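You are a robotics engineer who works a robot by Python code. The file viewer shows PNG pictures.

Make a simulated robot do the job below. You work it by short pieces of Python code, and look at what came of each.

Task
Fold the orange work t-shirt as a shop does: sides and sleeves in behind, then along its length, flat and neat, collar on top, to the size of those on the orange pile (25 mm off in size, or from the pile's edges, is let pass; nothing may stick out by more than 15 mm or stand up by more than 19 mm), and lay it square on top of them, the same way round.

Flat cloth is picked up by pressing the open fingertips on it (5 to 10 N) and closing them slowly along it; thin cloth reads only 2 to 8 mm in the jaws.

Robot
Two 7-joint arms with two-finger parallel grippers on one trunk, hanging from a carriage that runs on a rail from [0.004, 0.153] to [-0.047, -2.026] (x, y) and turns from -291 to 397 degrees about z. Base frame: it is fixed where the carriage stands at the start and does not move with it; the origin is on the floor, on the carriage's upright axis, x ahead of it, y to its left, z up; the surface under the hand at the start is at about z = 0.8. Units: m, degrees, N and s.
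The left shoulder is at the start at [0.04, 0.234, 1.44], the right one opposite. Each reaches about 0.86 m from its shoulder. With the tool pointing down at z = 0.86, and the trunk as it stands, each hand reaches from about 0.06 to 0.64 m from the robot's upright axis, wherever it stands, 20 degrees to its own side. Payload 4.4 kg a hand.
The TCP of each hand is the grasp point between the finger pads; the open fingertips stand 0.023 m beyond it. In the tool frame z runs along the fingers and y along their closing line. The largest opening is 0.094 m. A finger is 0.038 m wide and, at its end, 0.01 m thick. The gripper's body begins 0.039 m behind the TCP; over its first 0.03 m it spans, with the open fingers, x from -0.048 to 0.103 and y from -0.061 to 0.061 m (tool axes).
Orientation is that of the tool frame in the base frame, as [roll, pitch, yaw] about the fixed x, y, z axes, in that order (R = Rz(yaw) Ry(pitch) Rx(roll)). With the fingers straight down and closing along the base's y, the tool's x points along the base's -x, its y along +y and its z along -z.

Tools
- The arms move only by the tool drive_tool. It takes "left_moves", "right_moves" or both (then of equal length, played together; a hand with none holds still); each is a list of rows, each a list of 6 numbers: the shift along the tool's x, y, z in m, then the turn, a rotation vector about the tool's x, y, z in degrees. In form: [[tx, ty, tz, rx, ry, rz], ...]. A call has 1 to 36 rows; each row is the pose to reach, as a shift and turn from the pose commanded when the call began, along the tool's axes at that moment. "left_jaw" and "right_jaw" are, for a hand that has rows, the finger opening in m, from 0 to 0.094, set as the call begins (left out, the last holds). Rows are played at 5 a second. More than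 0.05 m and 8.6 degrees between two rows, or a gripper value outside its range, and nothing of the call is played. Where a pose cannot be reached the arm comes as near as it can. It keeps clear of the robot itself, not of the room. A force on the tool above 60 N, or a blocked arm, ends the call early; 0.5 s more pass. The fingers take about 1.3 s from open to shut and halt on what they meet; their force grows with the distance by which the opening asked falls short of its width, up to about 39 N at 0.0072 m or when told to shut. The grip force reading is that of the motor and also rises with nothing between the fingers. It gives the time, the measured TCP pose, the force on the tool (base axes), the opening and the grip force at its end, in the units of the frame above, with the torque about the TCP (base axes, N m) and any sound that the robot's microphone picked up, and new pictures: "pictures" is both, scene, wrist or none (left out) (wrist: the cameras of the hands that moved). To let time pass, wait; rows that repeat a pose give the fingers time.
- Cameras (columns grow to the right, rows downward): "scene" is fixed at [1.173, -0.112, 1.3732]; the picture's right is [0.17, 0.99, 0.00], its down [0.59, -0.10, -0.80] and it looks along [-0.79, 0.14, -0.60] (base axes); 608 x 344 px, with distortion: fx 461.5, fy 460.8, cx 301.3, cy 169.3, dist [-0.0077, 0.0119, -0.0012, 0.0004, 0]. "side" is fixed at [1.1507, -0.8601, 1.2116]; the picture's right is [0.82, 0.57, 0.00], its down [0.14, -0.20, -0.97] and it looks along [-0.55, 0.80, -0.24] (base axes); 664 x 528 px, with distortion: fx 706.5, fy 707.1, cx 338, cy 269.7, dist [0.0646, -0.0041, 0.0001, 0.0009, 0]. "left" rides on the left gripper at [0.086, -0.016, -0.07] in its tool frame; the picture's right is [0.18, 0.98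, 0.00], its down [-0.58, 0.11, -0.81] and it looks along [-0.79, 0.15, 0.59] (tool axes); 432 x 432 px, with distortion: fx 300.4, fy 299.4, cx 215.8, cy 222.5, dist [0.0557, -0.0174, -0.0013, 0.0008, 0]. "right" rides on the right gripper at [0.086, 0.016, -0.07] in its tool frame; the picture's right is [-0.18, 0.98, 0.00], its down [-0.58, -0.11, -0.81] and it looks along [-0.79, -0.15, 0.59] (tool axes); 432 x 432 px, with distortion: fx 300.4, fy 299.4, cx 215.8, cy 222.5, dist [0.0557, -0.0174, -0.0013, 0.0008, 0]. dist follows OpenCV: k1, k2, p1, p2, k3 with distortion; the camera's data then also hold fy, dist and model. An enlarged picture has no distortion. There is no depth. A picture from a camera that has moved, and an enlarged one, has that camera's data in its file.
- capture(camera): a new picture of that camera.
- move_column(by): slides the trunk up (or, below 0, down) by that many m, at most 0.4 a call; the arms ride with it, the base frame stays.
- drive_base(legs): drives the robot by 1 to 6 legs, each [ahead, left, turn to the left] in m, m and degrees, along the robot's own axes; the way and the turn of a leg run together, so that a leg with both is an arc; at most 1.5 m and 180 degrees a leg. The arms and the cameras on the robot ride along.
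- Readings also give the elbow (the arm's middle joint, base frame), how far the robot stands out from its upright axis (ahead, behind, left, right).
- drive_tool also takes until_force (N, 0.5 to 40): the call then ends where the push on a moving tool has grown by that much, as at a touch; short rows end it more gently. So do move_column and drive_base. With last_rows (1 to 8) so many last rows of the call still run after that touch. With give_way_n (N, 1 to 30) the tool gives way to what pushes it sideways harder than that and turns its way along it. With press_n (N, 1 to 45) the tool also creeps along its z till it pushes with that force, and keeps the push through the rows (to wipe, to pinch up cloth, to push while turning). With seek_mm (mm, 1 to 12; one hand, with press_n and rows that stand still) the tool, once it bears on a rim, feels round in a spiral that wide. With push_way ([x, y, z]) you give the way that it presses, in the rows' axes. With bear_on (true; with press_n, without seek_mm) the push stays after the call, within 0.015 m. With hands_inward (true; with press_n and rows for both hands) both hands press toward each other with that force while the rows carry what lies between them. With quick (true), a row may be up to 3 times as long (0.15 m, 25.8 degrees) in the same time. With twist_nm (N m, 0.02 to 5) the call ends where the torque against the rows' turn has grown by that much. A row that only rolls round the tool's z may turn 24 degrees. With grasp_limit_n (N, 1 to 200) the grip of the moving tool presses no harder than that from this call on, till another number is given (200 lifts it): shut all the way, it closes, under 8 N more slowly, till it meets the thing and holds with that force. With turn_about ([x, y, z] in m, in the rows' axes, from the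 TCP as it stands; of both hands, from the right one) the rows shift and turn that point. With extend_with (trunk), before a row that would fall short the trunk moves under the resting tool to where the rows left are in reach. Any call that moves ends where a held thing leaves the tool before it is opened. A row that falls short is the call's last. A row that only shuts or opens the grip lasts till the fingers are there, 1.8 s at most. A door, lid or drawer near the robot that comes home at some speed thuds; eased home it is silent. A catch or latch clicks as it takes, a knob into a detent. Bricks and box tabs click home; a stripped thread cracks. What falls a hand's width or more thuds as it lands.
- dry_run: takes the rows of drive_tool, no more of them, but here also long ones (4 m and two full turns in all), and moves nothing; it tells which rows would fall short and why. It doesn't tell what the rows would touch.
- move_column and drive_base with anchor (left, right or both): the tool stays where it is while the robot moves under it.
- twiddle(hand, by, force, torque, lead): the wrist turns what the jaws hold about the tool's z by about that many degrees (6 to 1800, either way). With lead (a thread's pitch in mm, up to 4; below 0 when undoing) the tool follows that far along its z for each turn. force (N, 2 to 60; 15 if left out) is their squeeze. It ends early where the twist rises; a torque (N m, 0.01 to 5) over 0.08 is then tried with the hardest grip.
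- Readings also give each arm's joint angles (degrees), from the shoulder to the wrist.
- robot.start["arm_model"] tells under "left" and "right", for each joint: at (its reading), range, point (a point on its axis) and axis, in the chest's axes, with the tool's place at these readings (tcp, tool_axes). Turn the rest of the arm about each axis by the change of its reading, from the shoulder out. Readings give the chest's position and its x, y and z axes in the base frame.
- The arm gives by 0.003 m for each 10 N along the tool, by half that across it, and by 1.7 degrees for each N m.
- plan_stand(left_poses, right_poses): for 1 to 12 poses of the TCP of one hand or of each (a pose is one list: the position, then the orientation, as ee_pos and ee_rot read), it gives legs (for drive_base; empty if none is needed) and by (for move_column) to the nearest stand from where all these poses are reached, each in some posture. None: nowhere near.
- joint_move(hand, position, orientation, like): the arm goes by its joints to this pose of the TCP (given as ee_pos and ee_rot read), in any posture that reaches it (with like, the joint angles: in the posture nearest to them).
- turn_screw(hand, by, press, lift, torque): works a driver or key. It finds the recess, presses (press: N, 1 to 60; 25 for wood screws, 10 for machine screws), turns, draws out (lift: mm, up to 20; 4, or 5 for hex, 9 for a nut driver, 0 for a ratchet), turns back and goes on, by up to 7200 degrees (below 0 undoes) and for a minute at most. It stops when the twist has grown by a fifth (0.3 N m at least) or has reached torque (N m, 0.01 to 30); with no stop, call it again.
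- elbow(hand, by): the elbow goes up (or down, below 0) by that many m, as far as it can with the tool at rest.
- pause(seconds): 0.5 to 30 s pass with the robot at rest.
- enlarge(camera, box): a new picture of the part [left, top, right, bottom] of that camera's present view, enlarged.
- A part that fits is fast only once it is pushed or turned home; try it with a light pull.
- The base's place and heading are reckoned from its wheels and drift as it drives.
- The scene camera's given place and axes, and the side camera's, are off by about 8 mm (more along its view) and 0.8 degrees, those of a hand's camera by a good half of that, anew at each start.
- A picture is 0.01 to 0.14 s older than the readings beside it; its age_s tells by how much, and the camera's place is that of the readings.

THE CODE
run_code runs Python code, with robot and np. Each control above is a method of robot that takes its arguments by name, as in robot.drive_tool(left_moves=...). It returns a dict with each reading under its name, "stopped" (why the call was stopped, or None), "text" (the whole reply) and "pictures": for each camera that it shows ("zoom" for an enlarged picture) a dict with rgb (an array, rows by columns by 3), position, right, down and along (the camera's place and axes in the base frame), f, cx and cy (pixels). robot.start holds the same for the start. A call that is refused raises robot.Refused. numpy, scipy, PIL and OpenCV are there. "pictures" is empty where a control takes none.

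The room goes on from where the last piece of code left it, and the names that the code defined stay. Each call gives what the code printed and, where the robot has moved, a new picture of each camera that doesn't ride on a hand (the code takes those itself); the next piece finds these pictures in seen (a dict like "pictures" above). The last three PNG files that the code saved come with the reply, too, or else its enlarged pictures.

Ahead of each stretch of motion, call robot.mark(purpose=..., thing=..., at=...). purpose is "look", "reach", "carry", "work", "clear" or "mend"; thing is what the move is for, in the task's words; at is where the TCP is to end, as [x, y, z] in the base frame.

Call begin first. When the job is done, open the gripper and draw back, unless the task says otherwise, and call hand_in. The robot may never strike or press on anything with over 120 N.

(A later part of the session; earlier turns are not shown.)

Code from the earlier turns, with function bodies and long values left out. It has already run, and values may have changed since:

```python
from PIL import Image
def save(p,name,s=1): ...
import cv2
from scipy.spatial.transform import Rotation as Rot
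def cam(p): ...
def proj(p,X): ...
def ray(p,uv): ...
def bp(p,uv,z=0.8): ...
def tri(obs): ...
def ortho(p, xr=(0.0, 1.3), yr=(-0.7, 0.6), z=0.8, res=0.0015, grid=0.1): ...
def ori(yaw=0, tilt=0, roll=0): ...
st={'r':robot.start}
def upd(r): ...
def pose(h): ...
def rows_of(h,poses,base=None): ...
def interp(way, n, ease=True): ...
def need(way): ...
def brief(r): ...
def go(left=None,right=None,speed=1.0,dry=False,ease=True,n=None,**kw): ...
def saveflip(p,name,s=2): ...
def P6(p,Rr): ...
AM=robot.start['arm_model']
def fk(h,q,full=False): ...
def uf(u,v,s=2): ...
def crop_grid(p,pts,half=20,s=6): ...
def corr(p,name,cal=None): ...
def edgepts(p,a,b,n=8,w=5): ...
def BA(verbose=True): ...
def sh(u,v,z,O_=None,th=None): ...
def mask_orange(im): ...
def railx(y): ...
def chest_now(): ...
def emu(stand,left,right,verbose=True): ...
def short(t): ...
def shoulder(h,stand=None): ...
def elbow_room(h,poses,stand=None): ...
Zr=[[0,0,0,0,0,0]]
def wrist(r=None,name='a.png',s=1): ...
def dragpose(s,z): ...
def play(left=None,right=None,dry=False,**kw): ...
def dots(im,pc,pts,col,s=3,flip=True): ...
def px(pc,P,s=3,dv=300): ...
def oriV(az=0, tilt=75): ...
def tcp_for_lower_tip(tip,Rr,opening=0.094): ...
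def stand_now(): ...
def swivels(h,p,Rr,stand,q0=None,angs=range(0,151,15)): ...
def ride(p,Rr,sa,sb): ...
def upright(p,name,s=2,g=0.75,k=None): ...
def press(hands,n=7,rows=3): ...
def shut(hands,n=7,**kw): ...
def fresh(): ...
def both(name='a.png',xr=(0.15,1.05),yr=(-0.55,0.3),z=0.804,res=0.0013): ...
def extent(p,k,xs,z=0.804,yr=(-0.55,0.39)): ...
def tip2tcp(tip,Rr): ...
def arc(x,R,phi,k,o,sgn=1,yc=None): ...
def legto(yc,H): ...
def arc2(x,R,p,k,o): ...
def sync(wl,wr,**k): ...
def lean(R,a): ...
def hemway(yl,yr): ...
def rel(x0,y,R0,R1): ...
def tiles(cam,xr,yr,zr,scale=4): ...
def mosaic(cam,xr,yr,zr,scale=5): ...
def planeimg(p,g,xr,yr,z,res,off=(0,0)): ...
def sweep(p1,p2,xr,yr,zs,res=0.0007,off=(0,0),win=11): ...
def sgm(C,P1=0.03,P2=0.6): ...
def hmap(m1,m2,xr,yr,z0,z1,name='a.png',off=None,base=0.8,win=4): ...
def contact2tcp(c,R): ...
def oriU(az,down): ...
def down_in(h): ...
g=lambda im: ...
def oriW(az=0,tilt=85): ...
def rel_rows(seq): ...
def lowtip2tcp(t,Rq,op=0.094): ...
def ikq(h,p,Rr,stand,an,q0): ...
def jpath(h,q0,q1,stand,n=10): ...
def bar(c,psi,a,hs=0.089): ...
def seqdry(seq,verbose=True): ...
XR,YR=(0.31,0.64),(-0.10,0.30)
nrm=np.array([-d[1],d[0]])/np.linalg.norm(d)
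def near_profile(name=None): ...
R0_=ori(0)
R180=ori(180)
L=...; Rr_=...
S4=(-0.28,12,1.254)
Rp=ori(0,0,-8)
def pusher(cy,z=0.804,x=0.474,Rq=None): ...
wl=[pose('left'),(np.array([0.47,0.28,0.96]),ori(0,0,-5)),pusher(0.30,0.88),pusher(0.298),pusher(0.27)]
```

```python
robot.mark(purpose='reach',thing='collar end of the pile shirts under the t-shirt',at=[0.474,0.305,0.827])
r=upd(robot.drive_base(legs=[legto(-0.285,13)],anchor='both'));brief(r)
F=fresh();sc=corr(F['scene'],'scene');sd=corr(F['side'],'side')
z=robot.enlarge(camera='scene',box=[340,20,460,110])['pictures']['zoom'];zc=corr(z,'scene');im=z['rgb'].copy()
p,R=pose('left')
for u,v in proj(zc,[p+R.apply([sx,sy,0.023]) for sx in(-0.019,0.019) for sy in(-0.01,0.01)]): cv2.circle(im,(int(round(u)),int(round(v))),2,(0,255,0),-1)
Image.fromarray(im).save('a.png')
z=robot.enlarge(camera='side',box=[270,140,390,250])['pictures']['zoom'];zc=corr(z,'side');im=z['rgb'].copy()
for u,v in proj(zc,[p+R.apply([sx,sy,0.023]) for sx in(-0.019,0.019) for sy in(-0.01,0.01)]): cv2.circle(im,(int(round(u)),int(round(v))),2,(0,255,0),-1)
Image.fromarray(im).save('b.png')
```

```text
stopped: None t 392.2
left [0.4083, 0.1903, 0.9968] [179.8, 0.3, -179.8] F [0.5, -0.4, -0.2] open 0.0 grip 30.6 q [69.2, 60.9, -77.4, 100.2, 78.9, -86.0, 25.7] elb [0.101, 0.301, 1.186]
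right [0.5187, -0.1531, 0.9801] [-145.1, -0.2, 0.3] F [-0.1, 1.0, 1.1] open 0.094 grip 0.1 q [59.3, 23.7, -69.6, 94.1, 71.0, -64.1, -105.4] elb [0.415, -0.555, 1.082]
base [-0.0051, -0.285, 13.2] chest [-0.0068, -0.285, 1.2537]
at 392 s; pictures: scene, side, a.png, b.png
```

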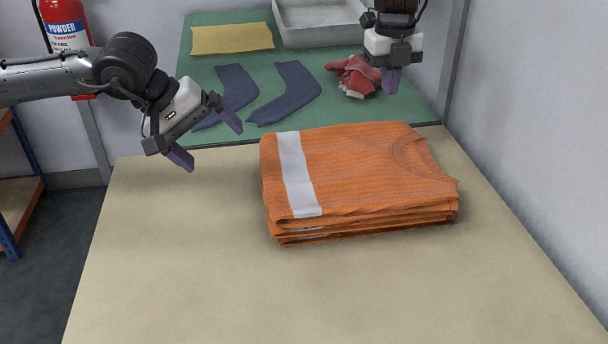

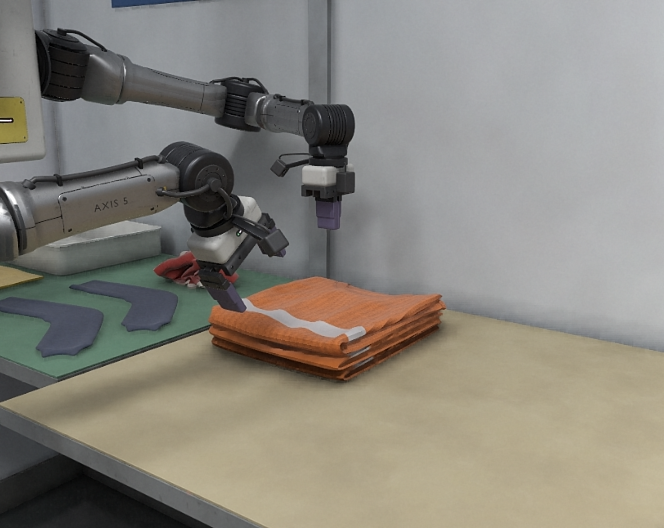

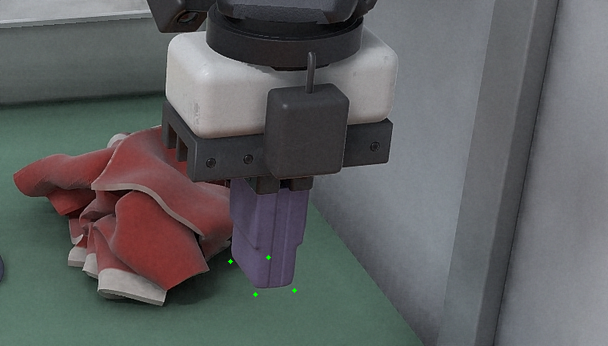

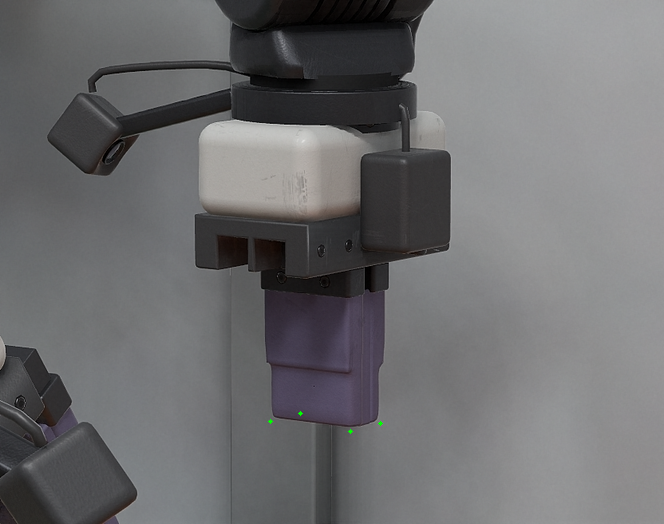

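```python
Rp=ori(-1,0,-6)
way=[(np.array([0.46,0.27,0.96]),ori(-1,0,-4)),pusher(0.294,0.885),pusher(0.294,0.805)]
W=interp([pose('left')]+way,9);print(elbow_room('left',W),max((w[0]-0.162*w[1].apply([0,0,1]))[1] for w in W))
if play(W,dry=True):
    r=play(W,pictures='wrist')
    Image.fromarray(g(r['pictures']['left']['rgb'][::-1,::-1])).resize((864,864),Image.LANCZOS).save('a.png')
    z=robot.enlarge(camera='scene',box=[380,60,560,230])['pictures']['zoom'];Image.fromarray(g(z['rgb'])).resize((z['rgb'].shape[1]*2,z['rgb'].shape[0]*2),Image.LANCZOS).save('b.png')
```

```text
reach max 0.673, elbow y max 0.302, z min 0.963 0.32327852471779983
every row is in reach
stopped: None t 394.5
left [0.475, 0.3104, 0.8371] [-173.8, 0.3, 179.2] F [-5.5, 0.6, 25.5] open 0.0 grip 30.6 q [60.3, 42.4, -76.1, 44.8, 85.8, -71.2, -14.4] elb [0.182, 0.235, 1.113]
right [0.5189, -0.1511, 0.9799] [-145.0, -0.2, 0.4] F [-0.2, 0.1, 0.9] open 0.094 grip 0.1 q [59.2, 23.7, -69.7, 94.0, 71.0, -64.0, -105.5] elb [0.415, -0.555, 1.082]
base [-0.0051, -0.285, 13.2] chest [-0.0065, -0.2836, 1.2542]
at 394 s; pictures: scene, side, a.png, b.png
```

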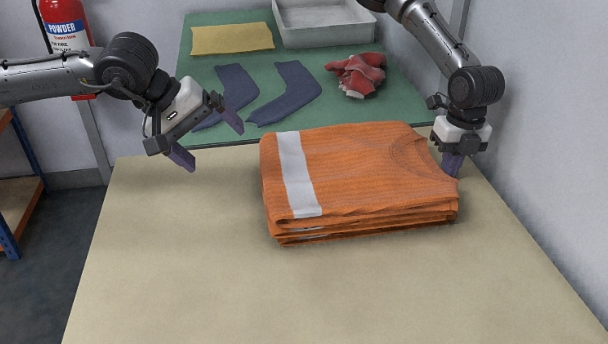

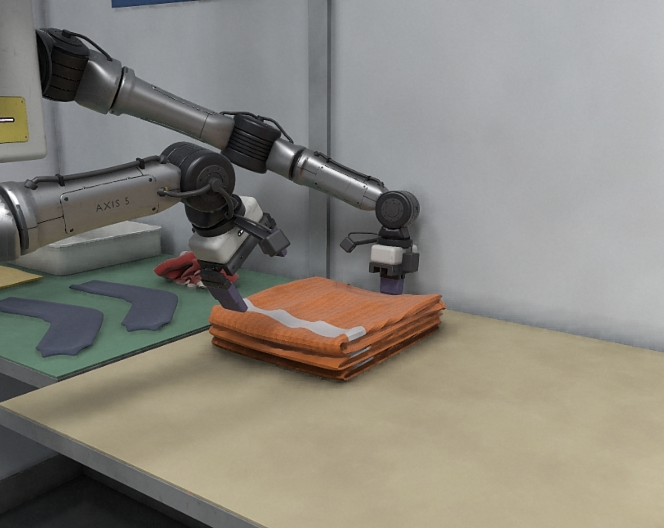

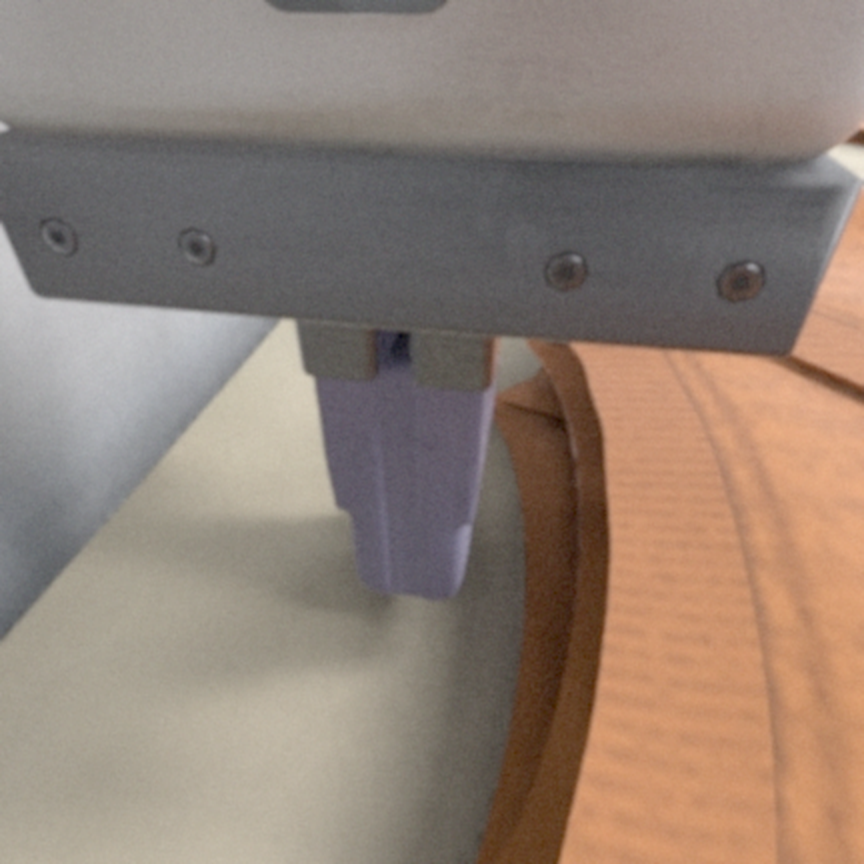

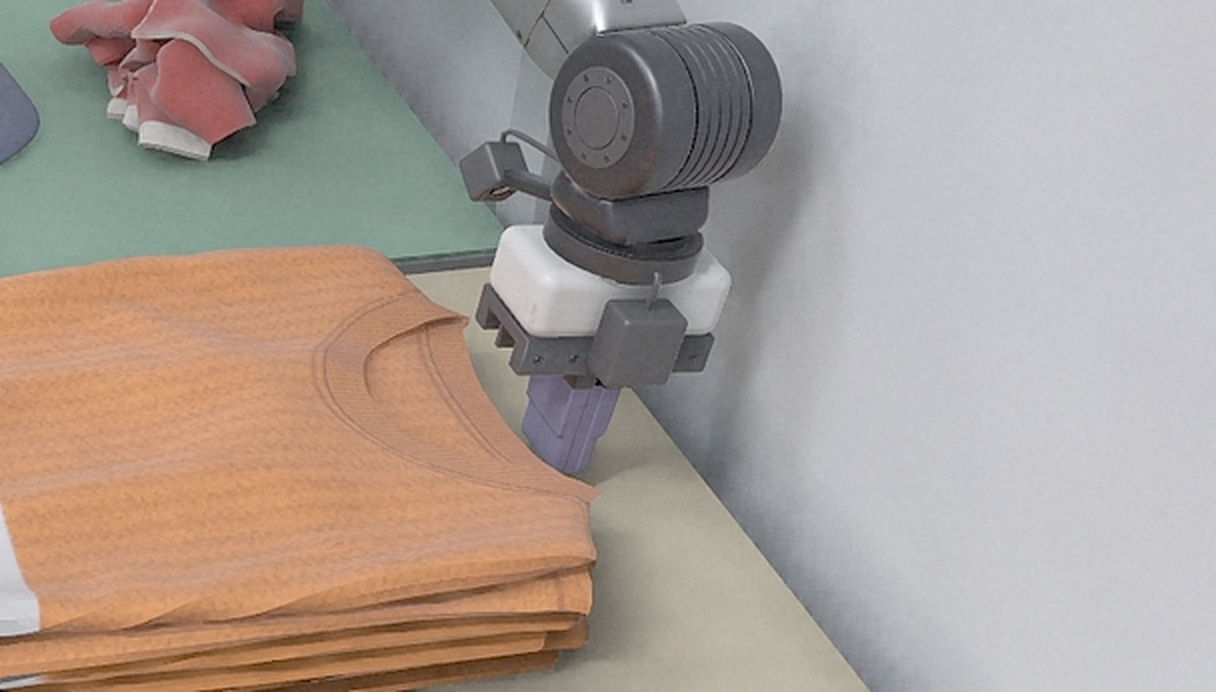

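```python
print(st['r']['left_torque'])
robot.mark(purpose='mend',thing='collar end of the pile shirts (fingertips landed on the edge)',at=[0.474,0.319,0.829])
Rp=ori(-1,0,-1)
p,R=pose('left')
# rows count from the commanded pose, which lies about 9 mm under the told one
r=upd(robot.drive_tool(left_moves=[[*[float(v) for v in R.inv().apply([0,0,d])],0,0,0] for d in(0.012,0.022)]));brief(r)
W=interp([pose('left'),pusher(0.309,0.826)],2)
r=play(W)
r=go(left=[pusher(0.309,0.806)],n=4,ease=False,until_force=7,pictures='wrist')
Image.fromarray(g(r['pictures']['left']['rgb'][::-1,::-1])).resize((864,864),Image.LANCZOS).save('a.png')
```

```text
[-0.03, 0.22, -0.05]
stopped: None t 395.3
left [0.4737, 0.3058, 0.849] [-174.3, 0.1, 179.2] F [0.8, 0.4, -0.1] open 0.0 grip 30.0 q [60.9, 44.1, -76.1, 48.8, 84.7, -72.4, -11.8] elb [0.175, 0.243, 1.119]
right [0.5186, -0.1532, 0.9805] [-145.0, -0.2, 0.3] F [-1.0, 2.0, 1.5] open 0.094 grip 0.1 q [59.3, 23.7, -69.6, 94.1, 71.0, -64.1, -105.4] elb [0.415, -0.555, 1.082]
base [-0.0051, -0.285, 13.2] chest [-0.0069, -0.2851, 1.2538]
stopped: None t 396.2
left [0.4749, 0.3199, 0.8489] [-178.6, 0.1, 178.8] F [-0.2, -0.2, 1.4] open 0.0 grip 30.1 q [61.7, 43.8, -77.3, 47.7, 81.3, -71.3, -11.4] elb [0.178, 0.242, 1.122]
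right [0.5184, -0.1536, 0.9801] [-145.1, -0.2, 0.3] F [-0.9, 1.0, 3.1] open 0.094 grip 0.1 q [59.2, 23.7, -69.6, 94.1, 71.0, -64.1, -105.4] elb [0.415, -0.555, 1.082]
base [-0.0051, -0.285, 13.2] chest [-0.007, -0.2854, 1.2539]
stopped: None t 397.5
left [0.4737, 0.3191, 0.8286] [-179.0, 0.1, 178.8] F [1.1, -0.4, 1.6] open 0.0 grip 30.2 q [60.1, 42.1, -77.1, 44.8, 80.8, -69.3, -12.5] elb [0.183, 0.234, 1.111]
right [0.5182, -0.1535, 0.98] [-145.1, -0.2, 0.3] F [-0.9, 0.8, 3.1] open 0.094 grip 0.1 q [59.2, 23.7, -69.6, 94.1, 71.0, -64.1, -105.4] elb [0.415, -0.555, 1.082]
base [-0.0051, -0.285, 13.2] chest [-0.0071, -0.2853, 1.2539]
at 397 s; pictures: scene, side, a.png
```

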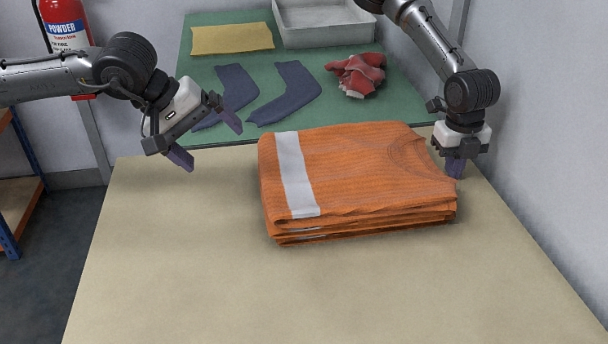

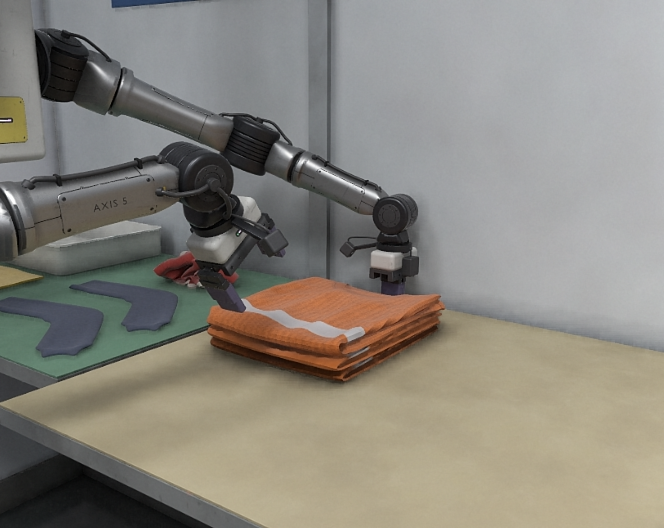

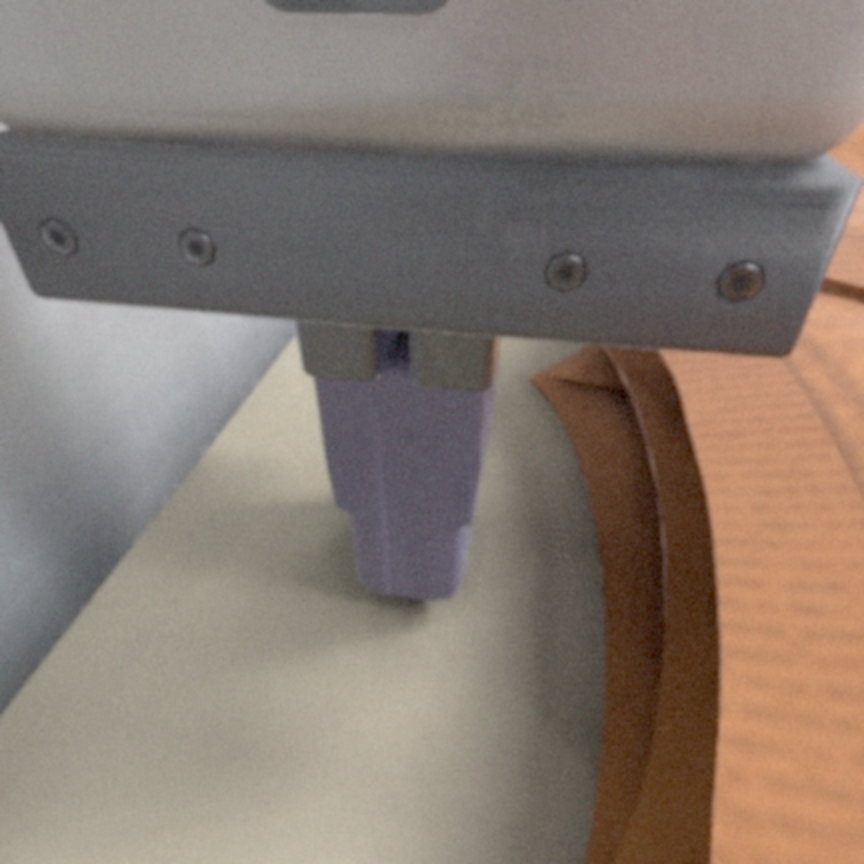

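```python
robot.mark(purpose='carry',thing='pile shirts with the t-shirt (slid to the table edge to get a finger under)',at=[0.465,-0.058,0.829])
r=upd(robot.drive_base(legs=[legto(-0.285-0.372,13.2)]));brief(r);print(r.get('sound'))
F=both('a.png',xr=(0.2,0.75),yr=(-0.55,0.05),z=0.83,res=0.0009)
Image.fromarray(g(robot.capture(camera='left')['pictures']['left']['rgb'][::-1,::-1])).resize((648,648),Image.LANCZOS).save('b.png')
```

```text
stopped: None t 412.5
left [0.4665, -0.0402, 0.8287] [-179.1, 0.1, 178.8] F [1.2, 0.3, 0.9] open 0.0 grip 30.5 q [60.2, 42.1, -77.2, 44.8, 80.7, -69.3, -12.5] elb [0.176, -0.126, 1.111]
right [0.5107, -0.5127, 0.9799] [-145.0, -0.2, 0.3] F [-0.1, 0.6, 2.4] open 0.094 grip 0.0 q [59.2, 23.7, -69.6, 94.1, 71.0, -64.1, -105.4] elb [0.408, -0.914, 1.082]
base [-0.0142, -0.6422, 12.7] chest [-0.0147, -0.6443, 1.2539]
None
at 412 s; pictures: scene, side, a.png, b.png
```

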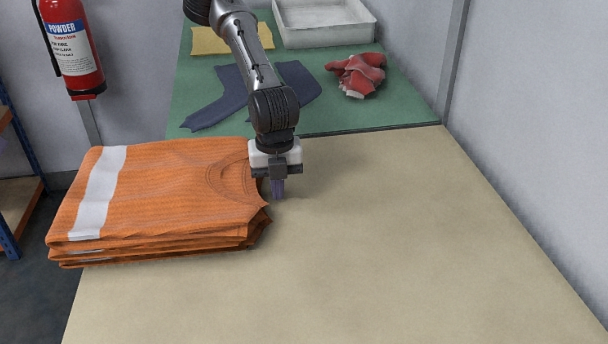

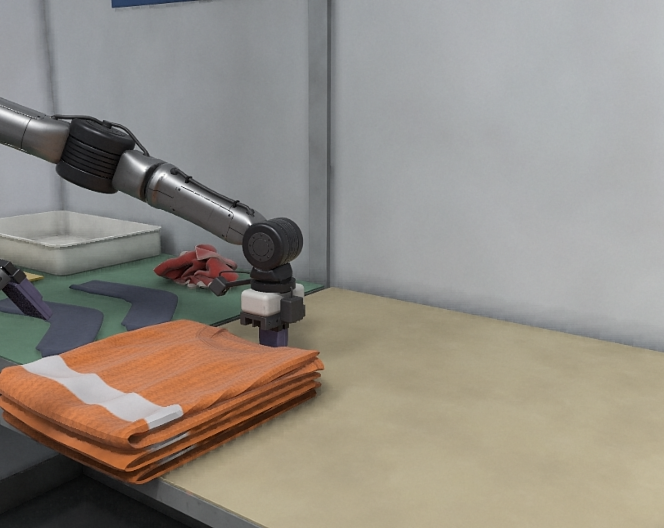

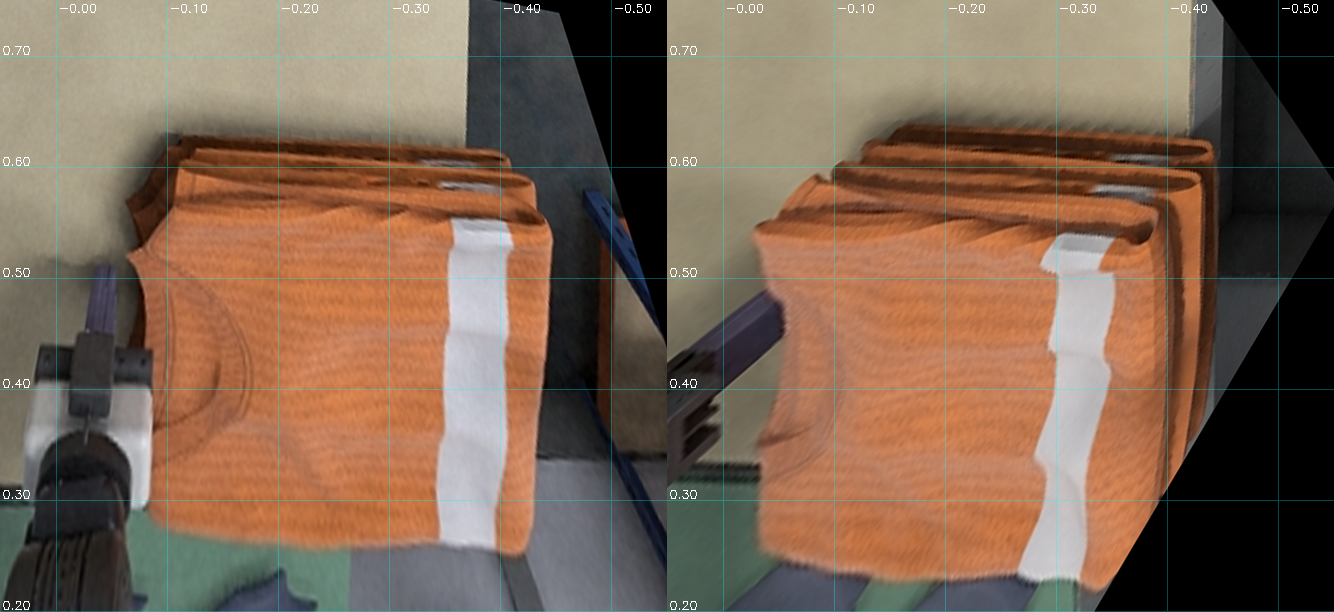

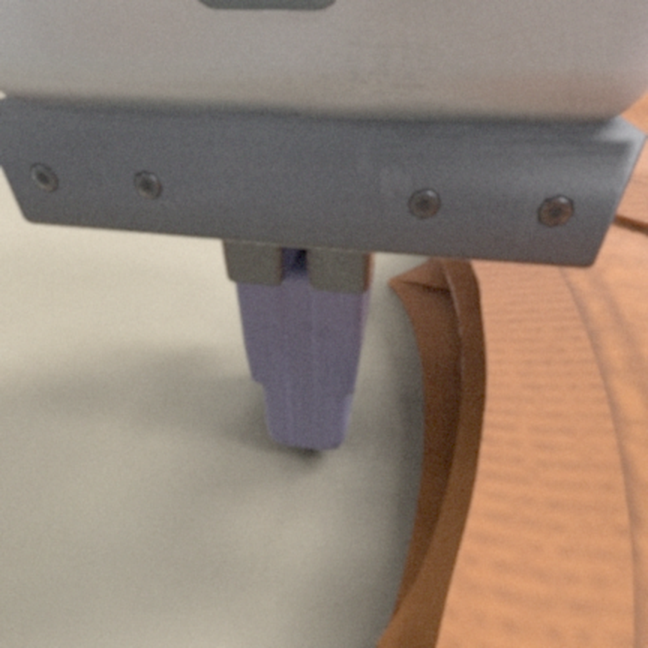

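```python
XR,YR=(0.28,0.63),(-0.45,-0.04)
m1=mosaic('scene',XR,YR,(0.8,0.88),5);m2=mosaic('side',XR,YR,(0.8,0.88),4)
Image.fromarray(m1['rgb']).save('a.png');Image.fromarray(m2['rgb']).save('b.png')
Image.fromarray(g(robot.capture(camera='right')['pictures']['right']['rgb'][::-1,::-1])).resize((648,648),Image.LANCZOS).save('c.png')
```

```text
at 412 s; pictures: a.png, b.png, c.png
```

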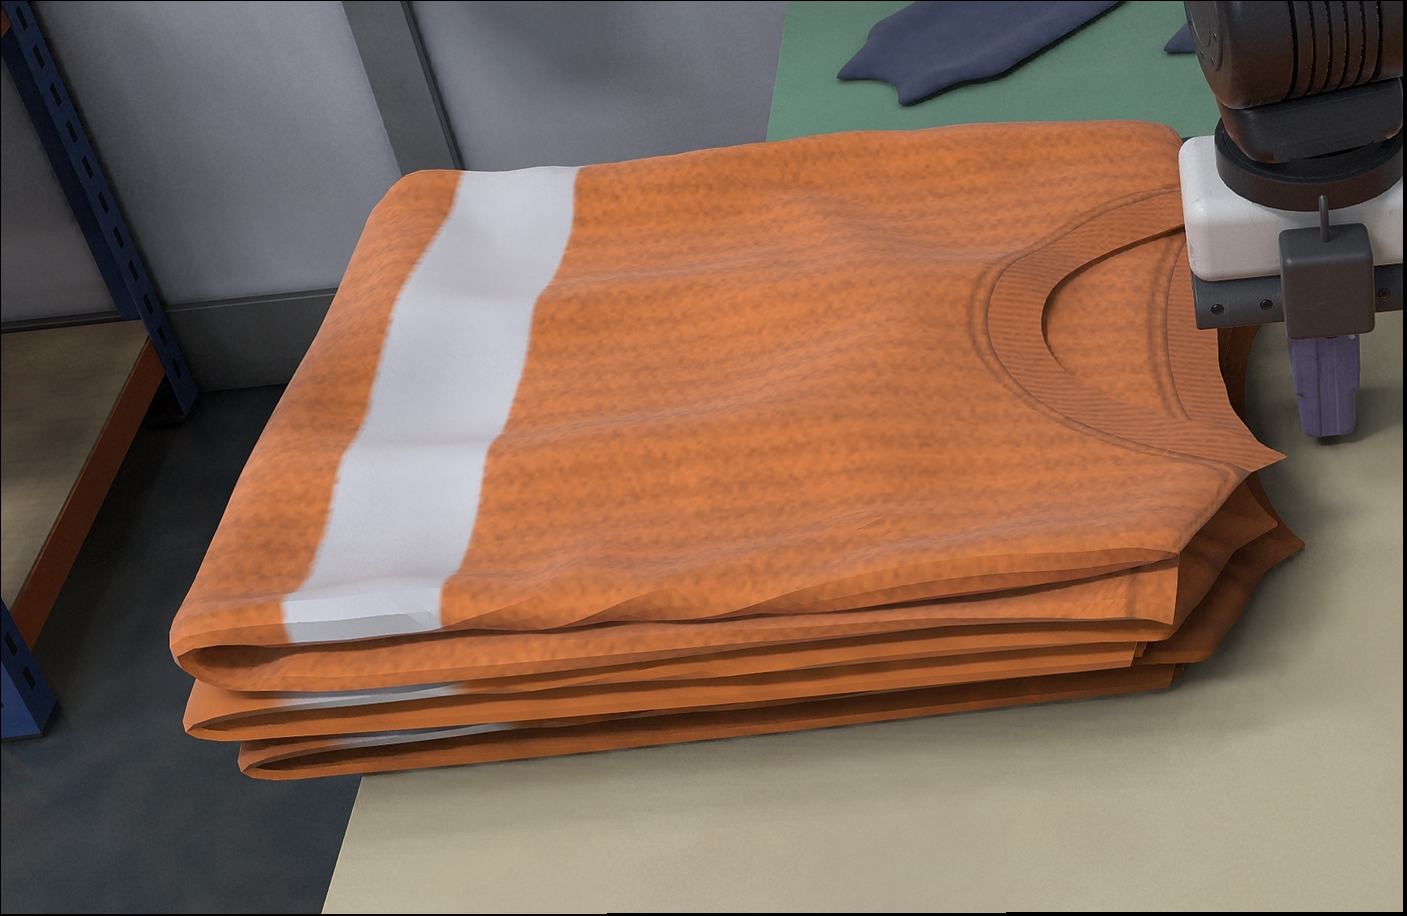

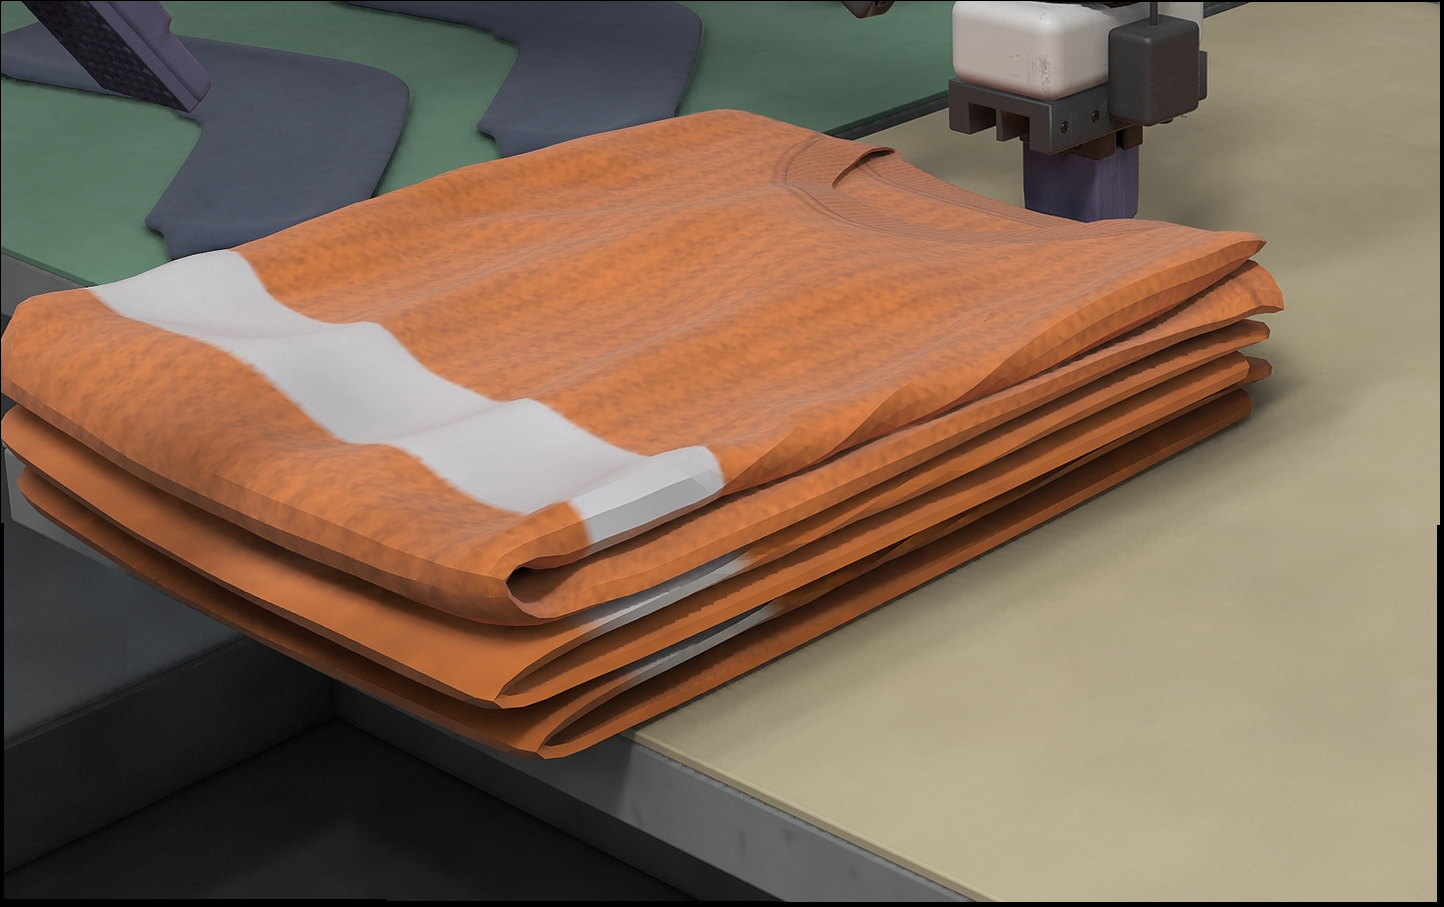

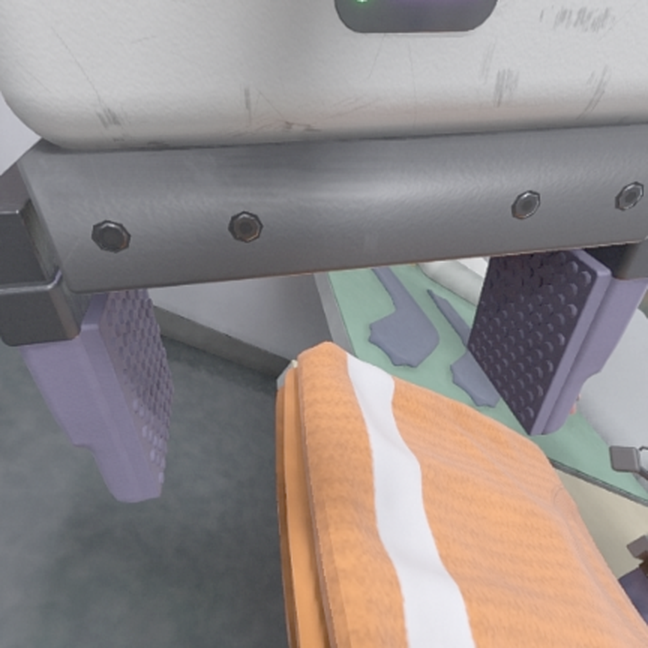

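```python
PT={}
for n_,a,b in(('T fold far',(187,732),(497,700)),('M fold far',(243,772),(540,750)),('T sh far',(1172,632),(1268,330)),('M sh far',(1207,655),(1271,370)),('shirt sh far',(1180,553),(1266,243)),('shirt fold far',(178,657),(507,581)),('hem far',(1176,622),(1283,307))):
    X,e=tri([(m1,a),(m2,b)]);PT[n_]=X;print(n_,X.round(4),e)
print('T tip',bp(m1,(1277,524),0.835),'M tip',bp(m1,(1304,546),0.816),'shirt tip',bp(m1,(1286,457),0.855),'table edge',bp(m1,(362,778),0.8),bp(m1,(322,912),0.8))
d=PT['T sh far']-PT['T fold far'];print('theta',np.degrees(np.arctan2(d[1],d[0])));d=PT['M sh far']-PT['M fold far'];print('theta M',np.degrees(np.arctan2(d[1],d[0])))
p,R=pose('left');print('finger',proj(m1,[p+R.apply([-0.019,s,0.023]) for s in(-0.01,0.01)]))
```

```text
T fold far [ 0.5872 -0.4282  0.8295] [array([-0.3, -1.1]), array([0.8, 1.1])]
M fold far [ 0.5888 -0.4167  0.8099] [array([-0.3, -1.1]), array([0.9, 1.1])]
T sh far [ 0.6085 -0.1108  0.8339] [array([-0.1, -0.5]), array([0.3, 0.4])]
M sh far [ 0.6017 -0.0999  0.8138] [array([0.2, 0.6]), array([-0.4, -0.5])]
shirt sh far [ 0.6033 -0.1051  0.8635] [array([0. , 0.2]), array([-0.1, -0.1])]
shirt fold far [ 0.5857 -0.4213  0.8606] [array([-0.3, -0.9]), array([0.7, 0.9])]
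hem far [ 0.6137 -0.1091  0.8431] [array([-0.1, -0.4]), array([0.3, 0.3])]
T tip [[ 0.5635242  -0.07001222  0.835     ]] M tip [[ 0.55588768 -0.06048039  0.816     ]] shirt tip [[ 0.55172482 -0.06421304  0.855     ]] table edge [[ 0.58974172 -0.38187164  0.8       ]] [[ 0.64564639 -0.38319927  0.8       ]]
theta 86.16116251763474
theta M 87.67071035821996
finger [[1306.37224998  440.49017612]
 [1357.64127074  435.25193615]]
at 412 s; pictures: none, as the robot has not moved
```

```python
import inspect
F=fresh()
Image.fromarray(np.hstack([np.vstack([g(F['scene']['rgb']),np.zeros((528-344,608,3),np.uint8)]),g(F['side']['rgb'])])).save('a.png')
W=wrist(None,'b.png',1.5)
print(pose('left'),pose('right'),stand_now())
print({k:v for k,v in st['r'].items() if k not in('pictures','text')})
```

```text
(array([ 0.4665, -0.0402,  0.8287]), Rotation.from_matrix(array([[-0.99977916,  0.02096724,  0.00141578],
                            [ 0.02094239,  0.99965677, -0.01574042],
                            [-0.00174533, -0.01570729, -0.99987511]]))) (array([ 0.5107, -0.5127,  0.9799]), Rotation.from_matrix(array([[ 9.99980200e-01,  6.29117843e-03, -1.43890428e-04],
                            [ 5.23593193e-03, -8.19130332e-01,  5.73583545e-01],
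                            [ 3.49065142e-03, -5.73572942e-01, -8.19147054e-01]]))) (np.float64(-0.6443), np.float64(13.03842155282362), np.float64(1.2539))
{'stopped': None, 'time_s': 412.5, 'left_ee_pos': [0.4665, -0.0402, 0.8287], 'left_ee_rot': [-179.1, 0.1, 178.8], 'left_ft_force': [1.2, 0.3, 0.9], 'left_torque': [0.17, 0.14, 0.03], 'left_opening': 0.0, 'left_grasp_force': 30.5, 'left_joint angles': [60.2, 42.1, -77.2, 44.8, 80.7, -69.3, -12.5], 'left_elbow': [0.176, -0.126, 1.111], 'right_ee_pos': [0.5107, -0.5127, 0.9799], 'right_ee_rot': [-145.0, -0.2, 0.3], 'right_ft_force': [-0.1, 0.6, 2.4], 'right_torque': [-0.1, 0.15, 0.0], 'right_opening': 0.094, 'right_grasp_force': 0.0, 'right_joint angles': [59.2, 23.7, -69.6, 94.1, 71.0, -64.1, -105.4], 'right_elbow': [0.408, -0.914, 1.082], 'trunk travel left (down, up)': [-0.391, 0.379], 'robot x, y, heading': [-0.0142, -0.6422, 12.7], 'stands out': [0.66, 0.09, 0.55, 0.43], 'chest position': [-0.0147, -0.6443, 1.2539], 'chest axes': [[0.9742, 0.2256, -0.0001], [-0.2256, 0.9742, 0.0003], [0.0002, -0.0002, 1.0]], 'stops so far': 1}
at 412 s; pictures: a.png, b.png
```

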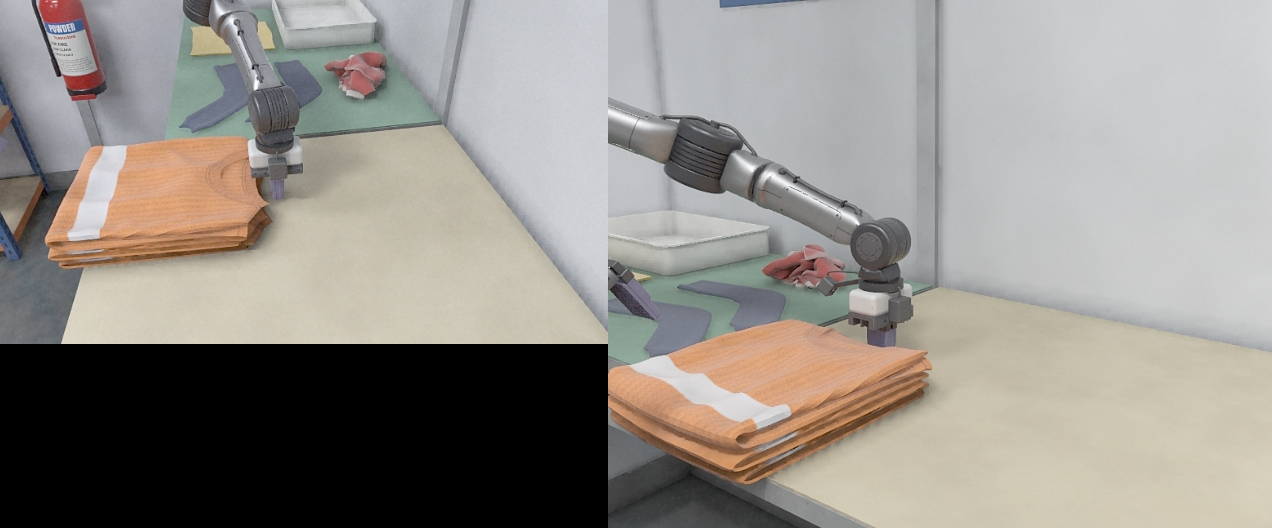

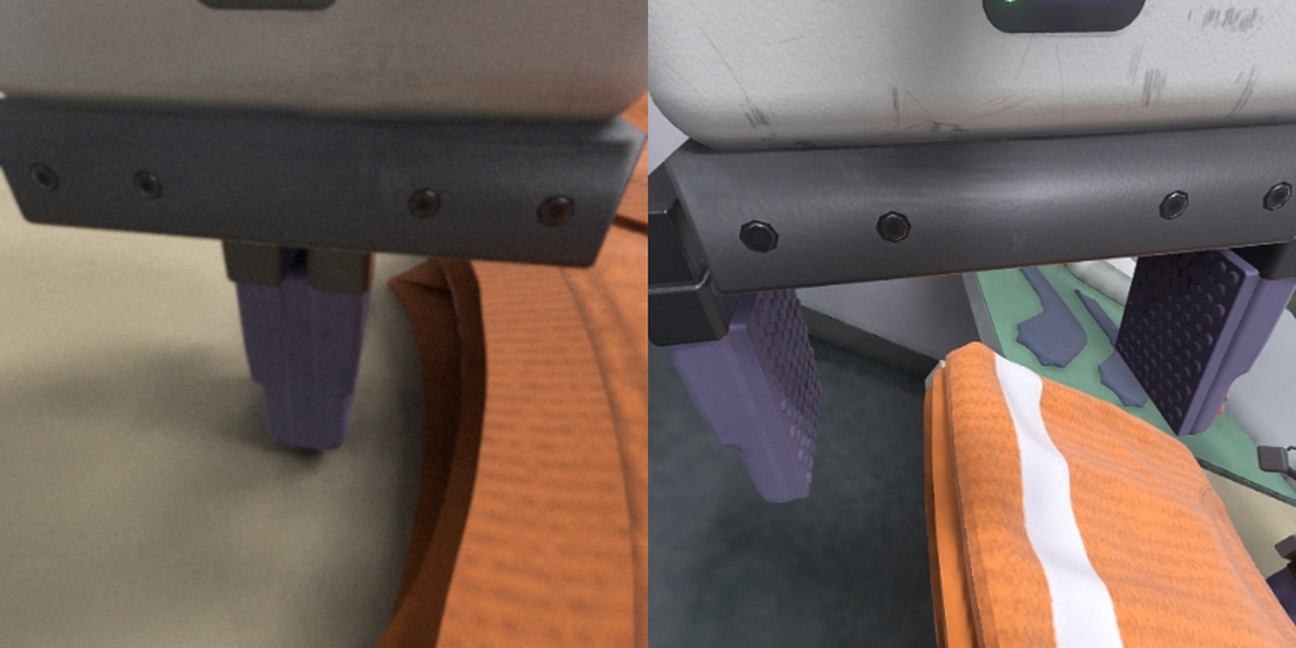

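```python
for h in('left','right'):print(h,AM[h]['range'])
def oriWr(az,tilt,roll): # roll>0: -y side higher
    return Rot.from_euler('z',az,degrees=True)*Rot.from_euler('x',-roll,degrees=True)*Rot.from_euler('y',-tilt,degrees=True)*ori(-90)
def oriVr(az,tilt,roll):
    return Rot.from_euler('z',az,degrees=True)*Rot.from_euler('x',-roll,degrees=True)*Rot.from_euler('y',-tilt,degrees=True)*ori(90)
print(oriWr(0,90,8).as_matrix().round(2))
S0=stand_now();q0=st['r']['left_joint angles']
for nm,Rq in(('W',oriWr(-3.5,84,7)),('V',oriVr(-3.5,84,7))):
  for p in[(0.28,-0.234,0.88),(0.345,-0.238,0.872)]:
    for an in(20,45,70,90,110):
        out=[]
        for qi in(q0,[23,76,-91,115,111,67,-134],[23,76,-91,115,-60,-67,40]):
            q=ikq('left',p,Rq,S0,an,qi);out.append(q.round(0))
        print(nm,p,an,*out)
```

```text
left [[-66.0, 170.0], [-23.0, 147.0], [-147.0, 147.0], [2.0, 144.0], [-164.0, 164.0], [-115.0, 115.0], [-172.0, 172.0]]
right [[-66.0, 170.0], [-23.0, 147.0], [-147.0, 147.0], [2.0, 144.0], [-164.0, 164.0], [-115.0, 115.0], [-172.0, 172.0]]
[[-0.   -0.    1.  ]
 [ 0.99  0.14  0.  ]
 [-0.14  0.99  0.  ]]
W (0.28, -0.234, 0.88) 20 [ -23.    2.   24.  115.   85.  -39. -157.] [ -23.    2.   24.  115.   85.  -39. -157.] [-23.   2.  24. 115. -95.  39.  23.]
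W (0.28, -0.234, 0.88) 45 [-29.  21.  10. 115. -83.  17.  22.] [ -29.   21.   10.  115.   97.  -17. -158.] [-29.  21.  10. 115. -83.  17.  22.]
W (0.28, -0.234, 0.88) 70 [ -29.   41.   -6.  115. -117.   -7.   67.] [ -29.   41.   -6.  116.   63.    7. -113.] [ -29.   41.   -6.  115. -117.   -7.   67.]
W (0.28, -0.234, 0.88) 90 [-24.  56. -22. 116. -92. -24.  50.] [ -24.   56.  -22.  116.   88.   24. -130.] [-24.  56. -22. 116. -92. -24.  50.]
W (0.28, -0.234, 0.88) 110 [ -3.  69. -53. 116. -84. -42.  51.] [  -3.   69.  -53.  116.   96.   42. -129.] [ -3.  69. -53. 116. -84. -42.  51.]
W (0.345, -0.238, 0.872) 20 [ -16.    9.   14.  109.   81.  -29. -152.] [ -16.    9.   14.  109.   81.  -29. -152.] [-16.   9.  14. 109. -99.  29.  28.]
W (0.345, -0.238, 0.872) 45 [ -18.   28.   -2.  109.   86.   -8. -144.] [ -18.   28.   -2.  109.   86.   -8. -144.] [-18.  28.  -2. 109. -94.   8.  36.]
W (0.345, -0.238, 0.872) 70 [-13.  46. -21. 109. -85. -13.  40.] [ -13.   46.  -21.  109.   95.   13. -140.] [-13.  46. -21. 109. -85. -13.  40.]
W (0.345, -0.238, 0.872) 90 [  0.  59. -45. 109. -80. -30.  46.] [   0.   59.  -45.  109.  100.   30. -134.] [  0.  59. -45. 109. -80. -30.  46.]
W (0.345, -0.238, 0.872) 110 [ 30.  66. -85. 109. -75. -47.  52.] [  30.   66.  -85.  109.  105.   47. -128.] [ 30.  66. -85. 109. -75. -47.  52.]
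V (0.28, -0.234, 0.88) 20 [-23.   2.  24. 116.  85. -39.  23.] [ -23.    2.   24.  116.   85.  -39. -337.] [ -23.    2.   24.  116.  -95.   39. -157.]
V (0.28, -0.234, 0.88) 45 [-29.  21.  10. 116.  97. -17.  22.] [ -29.   21.   10.  116.  -83.   17. -158.] [ -29.   21.   10.  116.  -83.   17. -158.]
V (0.28, -0.234, 0.88) 70 [-29.  41.  -6. 116.  63.   7.  67.] [ -29.   41.   -6.  116.   63.    7. -293.] [ -29.   41.   -6.  116. -117.   -7. -113.]
V (0.28, -0.234, 0.88) 90 [-24.  56. -22. 116.  88.  24.  50.] [ -24.   56.  -22.  116.   88.   24. -310.] [ -24.   56.  -22.  116.  -92.  -24. -130.]
V (0.28, -0.234, 0.88) 110 [ -3.  69. -53. 116.  96.  42.  51.] [  -3.   69.  -53.  116.   96.   42. -309.] [  -3.   69.  -53.  116.  -84.  -42. -129.]
V (0.345, -0.238, 0.872) 20 [-16.   9.  14. 109.  80. -29.  28.] [ -16.    9.   14.  109.   80.  -29. -332.] [ -16.    9.   14.  109.  -99.   29. -152.]
V (0.345, -0.238, 0.872) 45 [-18.  28.  -2. 109.  86.  -8.  36.] [ -18.   28.   -2.  109.   86.   -8. -324.] [ -18.   28.   -2.  109.  -94.    8. -144.]
V (0.345, -0.238, 0.872) 70 [-13.  46. -21. 109.  95.  13.  40.] [ -13.   46.  -21.  109.   95.   13. -320.] [ -13.   46.  -21.  109.  -85.  -13. -140.]
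V (0.345, -0.238, 0.872) 90 [  0.  59. -45. 109. 100.  30.  46.] [   0.   59.  -45.  109.  100.   30. -314.] [   0.   59.  -45.  109.  -80.  -30. -134.]
V (0.345, -0.238, 0.872) 110 [ 30.  66. -85. 109. 105.  47.  52.] [  30.   66.  -85.  109.  105.   47. -308.] [  30.   66.  -85.  109.  -75.  -47. -128.]
at 412 s; pictures: none, as the robot has not moved
```

```python
def show(h,p,Rq,S,ans,qi):
    c=np.array([railx(S[0]),S[0],S[2]]);Rc=Rot.from_euler('z',S[1],degrees=True)
    for an in ans:
        q=ikq(h,p,Rq,S,an,qi);P,A,pts=fk(h,q,True)
        print('  an',an,q.round(0),'elbow',(c+Rc.apply(pts[3])).round(3),'err',np.linalg.norm(c+Rc.apply(P)-p).round(3))
for nm,f,qi in(('V',oriVr,[0,59,-45,109,100,30,46]),('W',oriWr,[0,59,-45,109,100,30,-134])):
    for S,p,az in[((-0.644,13,1.254),(0.58,-0.2,1.0),-5),((-0.4,-33,1.254),(0.58,-0.2,1.0),-5),((-0.15,-78,1.254),(0.58,-0.2,1.0),-5),((-0.15,-78,1.1),(0.85,-0.15,0.95),-15),((-0.1,-80,1.0),(1.06,-0.11,0.866),-19)]:
        print(nm,S,p,elbow_room('left',[(p,f(az,90,0))],S));show('left',np.array(p),f(az,90,0),S,(30,60,90,120),qi)
```

```text
V (-0.644, 13, 1.254) (0.58, -0.2, 1.0) reach max 0.560, elbow y max -0.090, z min 0.924
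  an 30 [  23.   24.  -11.   85.  243.   17. -124.] elbow [ 0.098 -0.226  0.95 ] err 0.0
  an 60 [ 33.  41. -40.  85. 142.   7.  -2.] elbow [ 0.095 -0.141  1.019] err 0.0
  an 90 [ 56.  51. -81.  85. 116.  25.  47.] elbow [ 0.126 -0.094  1.113] err 0.0
  an 120 [  84.   46. -125.   85.  122.   44.   65.] elbow [ 0.182 -0.098  1.207] err 0.0
V (-0.4, -33, 1.254) (0.58, -0.2, 1.0) reach max 0.370, elbow y max 0.094, z min 0.880
  an 30 [-21.  14.  25. 127. 163.  27. -53.] elbow [ 0.123 -0.08   0.909] err 0.0
  an 60 [-30.  38.  13. 127. 137.  42. -10.] elbow [0.181 0.038 0.987] err 0.0
  an 90 [-34.  63.  -1. 127. 131.  63.  15.] elbow [0.276 0.092 1.095] err 0.0
  an 120 [ 26.  85. -77. 127. 136.  84.  35.] elbow [0.382 0.068 1.203] err 0.0
V (-0.15, -78, 1.254) (0.58, -0.2, 1.0) reach max 0.317, elbow y max 0.136, z min 0.898
  an 30 [-32.  -5.  42. 137. 130.  43. -28.] elbow [0.186 0.031 0.923] err 0.0
  an 60 [-47.  16.  29. 137. 124.  67.  -7.] elbow [0.302 0.119 0.991] err 0.0
  an 90 [-59.  40.  19. 137. 128.  91.  10.] elbow [0.432 0.13  1.084] err 0.0
  an 120 [-71.  65.  14. 137. 139. 112.  31.] elbow [0.543 0.06  1.176] err 0.0
V (-0.15, -78, 1.1) (0.85, -0.15, 0.95) reach max 0.484, elbow y max 0.131, z min 0.773
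  an 30 [-20.  30.  72. 103. 195.  32. -74.] elbow [ 0.421 -0.     0.805] err 0.0
  an 60 [-45.  38.  65. 104. 170.  31. -26.] elbow [0.443 0.094 0.893] err 0.0
  an 90 [-72.  48.  63. 104. 153.  40.  16.] elbow [0.48  0.131 1.014] err 0.0
  an 120 [-105.   57.   69.  103.  148.   52.   46.] elbow [0.521 0.1   1.135] err 0.0
V (-0.1, -80, 1.0) (1.06, -0.11, 0.866) reach max 0.685, elbow y max 0.001, z min 0.852
  an 30 [ -6.  64.  63.  36.  97. -14.  23.] elbow [ 0.58  -0.039  0.862] err 0.0
  an 60 [-24.  69.  51.  36. -19.   6. 167.] elbow [ 0.584 -0.01   0.89 ] err 0.0
  an 90 [-44.  75.  41.  36.  70.  11. 106.] elbow [0.591 0.001 0.928] err 0.0
  an 120 [-71.  82.  40.  36. 101.  21. 103.] elbow [ 0.599 -0.009  0.966] err 0.0
W (-0.644, 13, 1.254) (0.58, -0.2, 1.0) reach max 0.560, elbow y max -0.090, z min 0.924
  an 30 [  23.   24.  -11.   85.  243.   17. -304.] elbow [ 0.098 -0.226  0.95 ] err 0.0
  an 60 [  33.   41.  -40.   85.  142.    7. -182.] elbow [ 0.095 -0.141  1.019] err 0.0
  an 90 [  56.   51.  -81.   85.  115.   25. -133.] elbow [ 0.126 -0.094  1.113] err 0.0
  an 120 [  84.   46. -125.   85.  122.   44. -115.] elbow [ 0.182 -0.098  1.207] err 0.0
W (-0.4, -33, 1.254) (0.58, -0.2, 1.0) reach max 0.370, elbow y max 0.094, z min 0.880
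  an 30 [ -21.   14.   25.  127.  163.   27. -233.] elbow [ 0.123 -0.08   0.909] err 0.0
  an 60 [ -30.   38.   13.  127.  137.   42. -190.] elbow [0.181 0.038 0.987] err 0.0
  an 90 [ -34.   63.   -1.  127.  131.   63. -165.] elbow [0.276 0.092 1.095] err 0.0
  an 120 [  26.   85.  -77.  127.  136.   84. -145.] elbow [0.382 0.068 1.203] err 0.0
W (-0.15, -78, 1.254) (0.58, -0.2, 1.0) reach max 0.317, elbow y max 0.136, z min 0.898
  an 30 [ -32.   -5.   42.  137.  130.   43. -208.] elbow [0.186 0.031 0.923] err 0.0
  an 60 [ -47.   16.   29.  137.  124.   67. -187.] elbow [0.302 0.119 0.991] err 0.0
  an 90 [ -59.   40.   19.  137.  128.   91. -170.] elbow [0.432 0.13  1.084] err 0.0
  an 120 [ -71.   65.   14.  137.  139.  112. -149.] elbow [0.543 0.06  1.176] err 0.0
W (-0.15, -78, 1.1) (0.85, -0.15, 0.95) reach max 0.484, elbow y max 0.131, z min 0.773
  an 30 [ -20.   30.   72.  103.  195.   32. -254.] elbow [ 0.421 -0.     0.805] err 0.0
  an 60 [ -45.   38.   65.  103.  170.   31. -206.] elbow [0.443 0.094 0.893] err 0.0
  an 90 [ -72.   48.   63.  103.  153.   40. -164.] elbow [0.48  0.131 1.014] err 0.0
  an 120 [-105.   57.   69.  103.  148.   52. -134.] elbow [0.521 0.1   1.135] err 0.0
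W (-0.1, -80, 1.0) (1.06, -0.11, 0.866) reach max 0.685, elbow y max 0.001, z min 0.852
  an 30 [  -6.   64.   63.   36.   97.  -14. -157.] elbow [ 0.58  -0.039  0.862] err 0.0
  an 60 [-24.  69.  51.  36. -19.   6. -13.] elbow [ 0.584 -0.01   0.89 ] err 0.0
  an 90 [-44.  75.  41.  36.  70.  11. -74.] elbow [0.591 0.001 0.928] err 0.0
  an 120 [-71.  82.  40.  36. 101.  21. -77.] elbow [ 0.599 -0.009  0.966] err 0.0
at 412 s; pictures: none, as the robot has not moved
```

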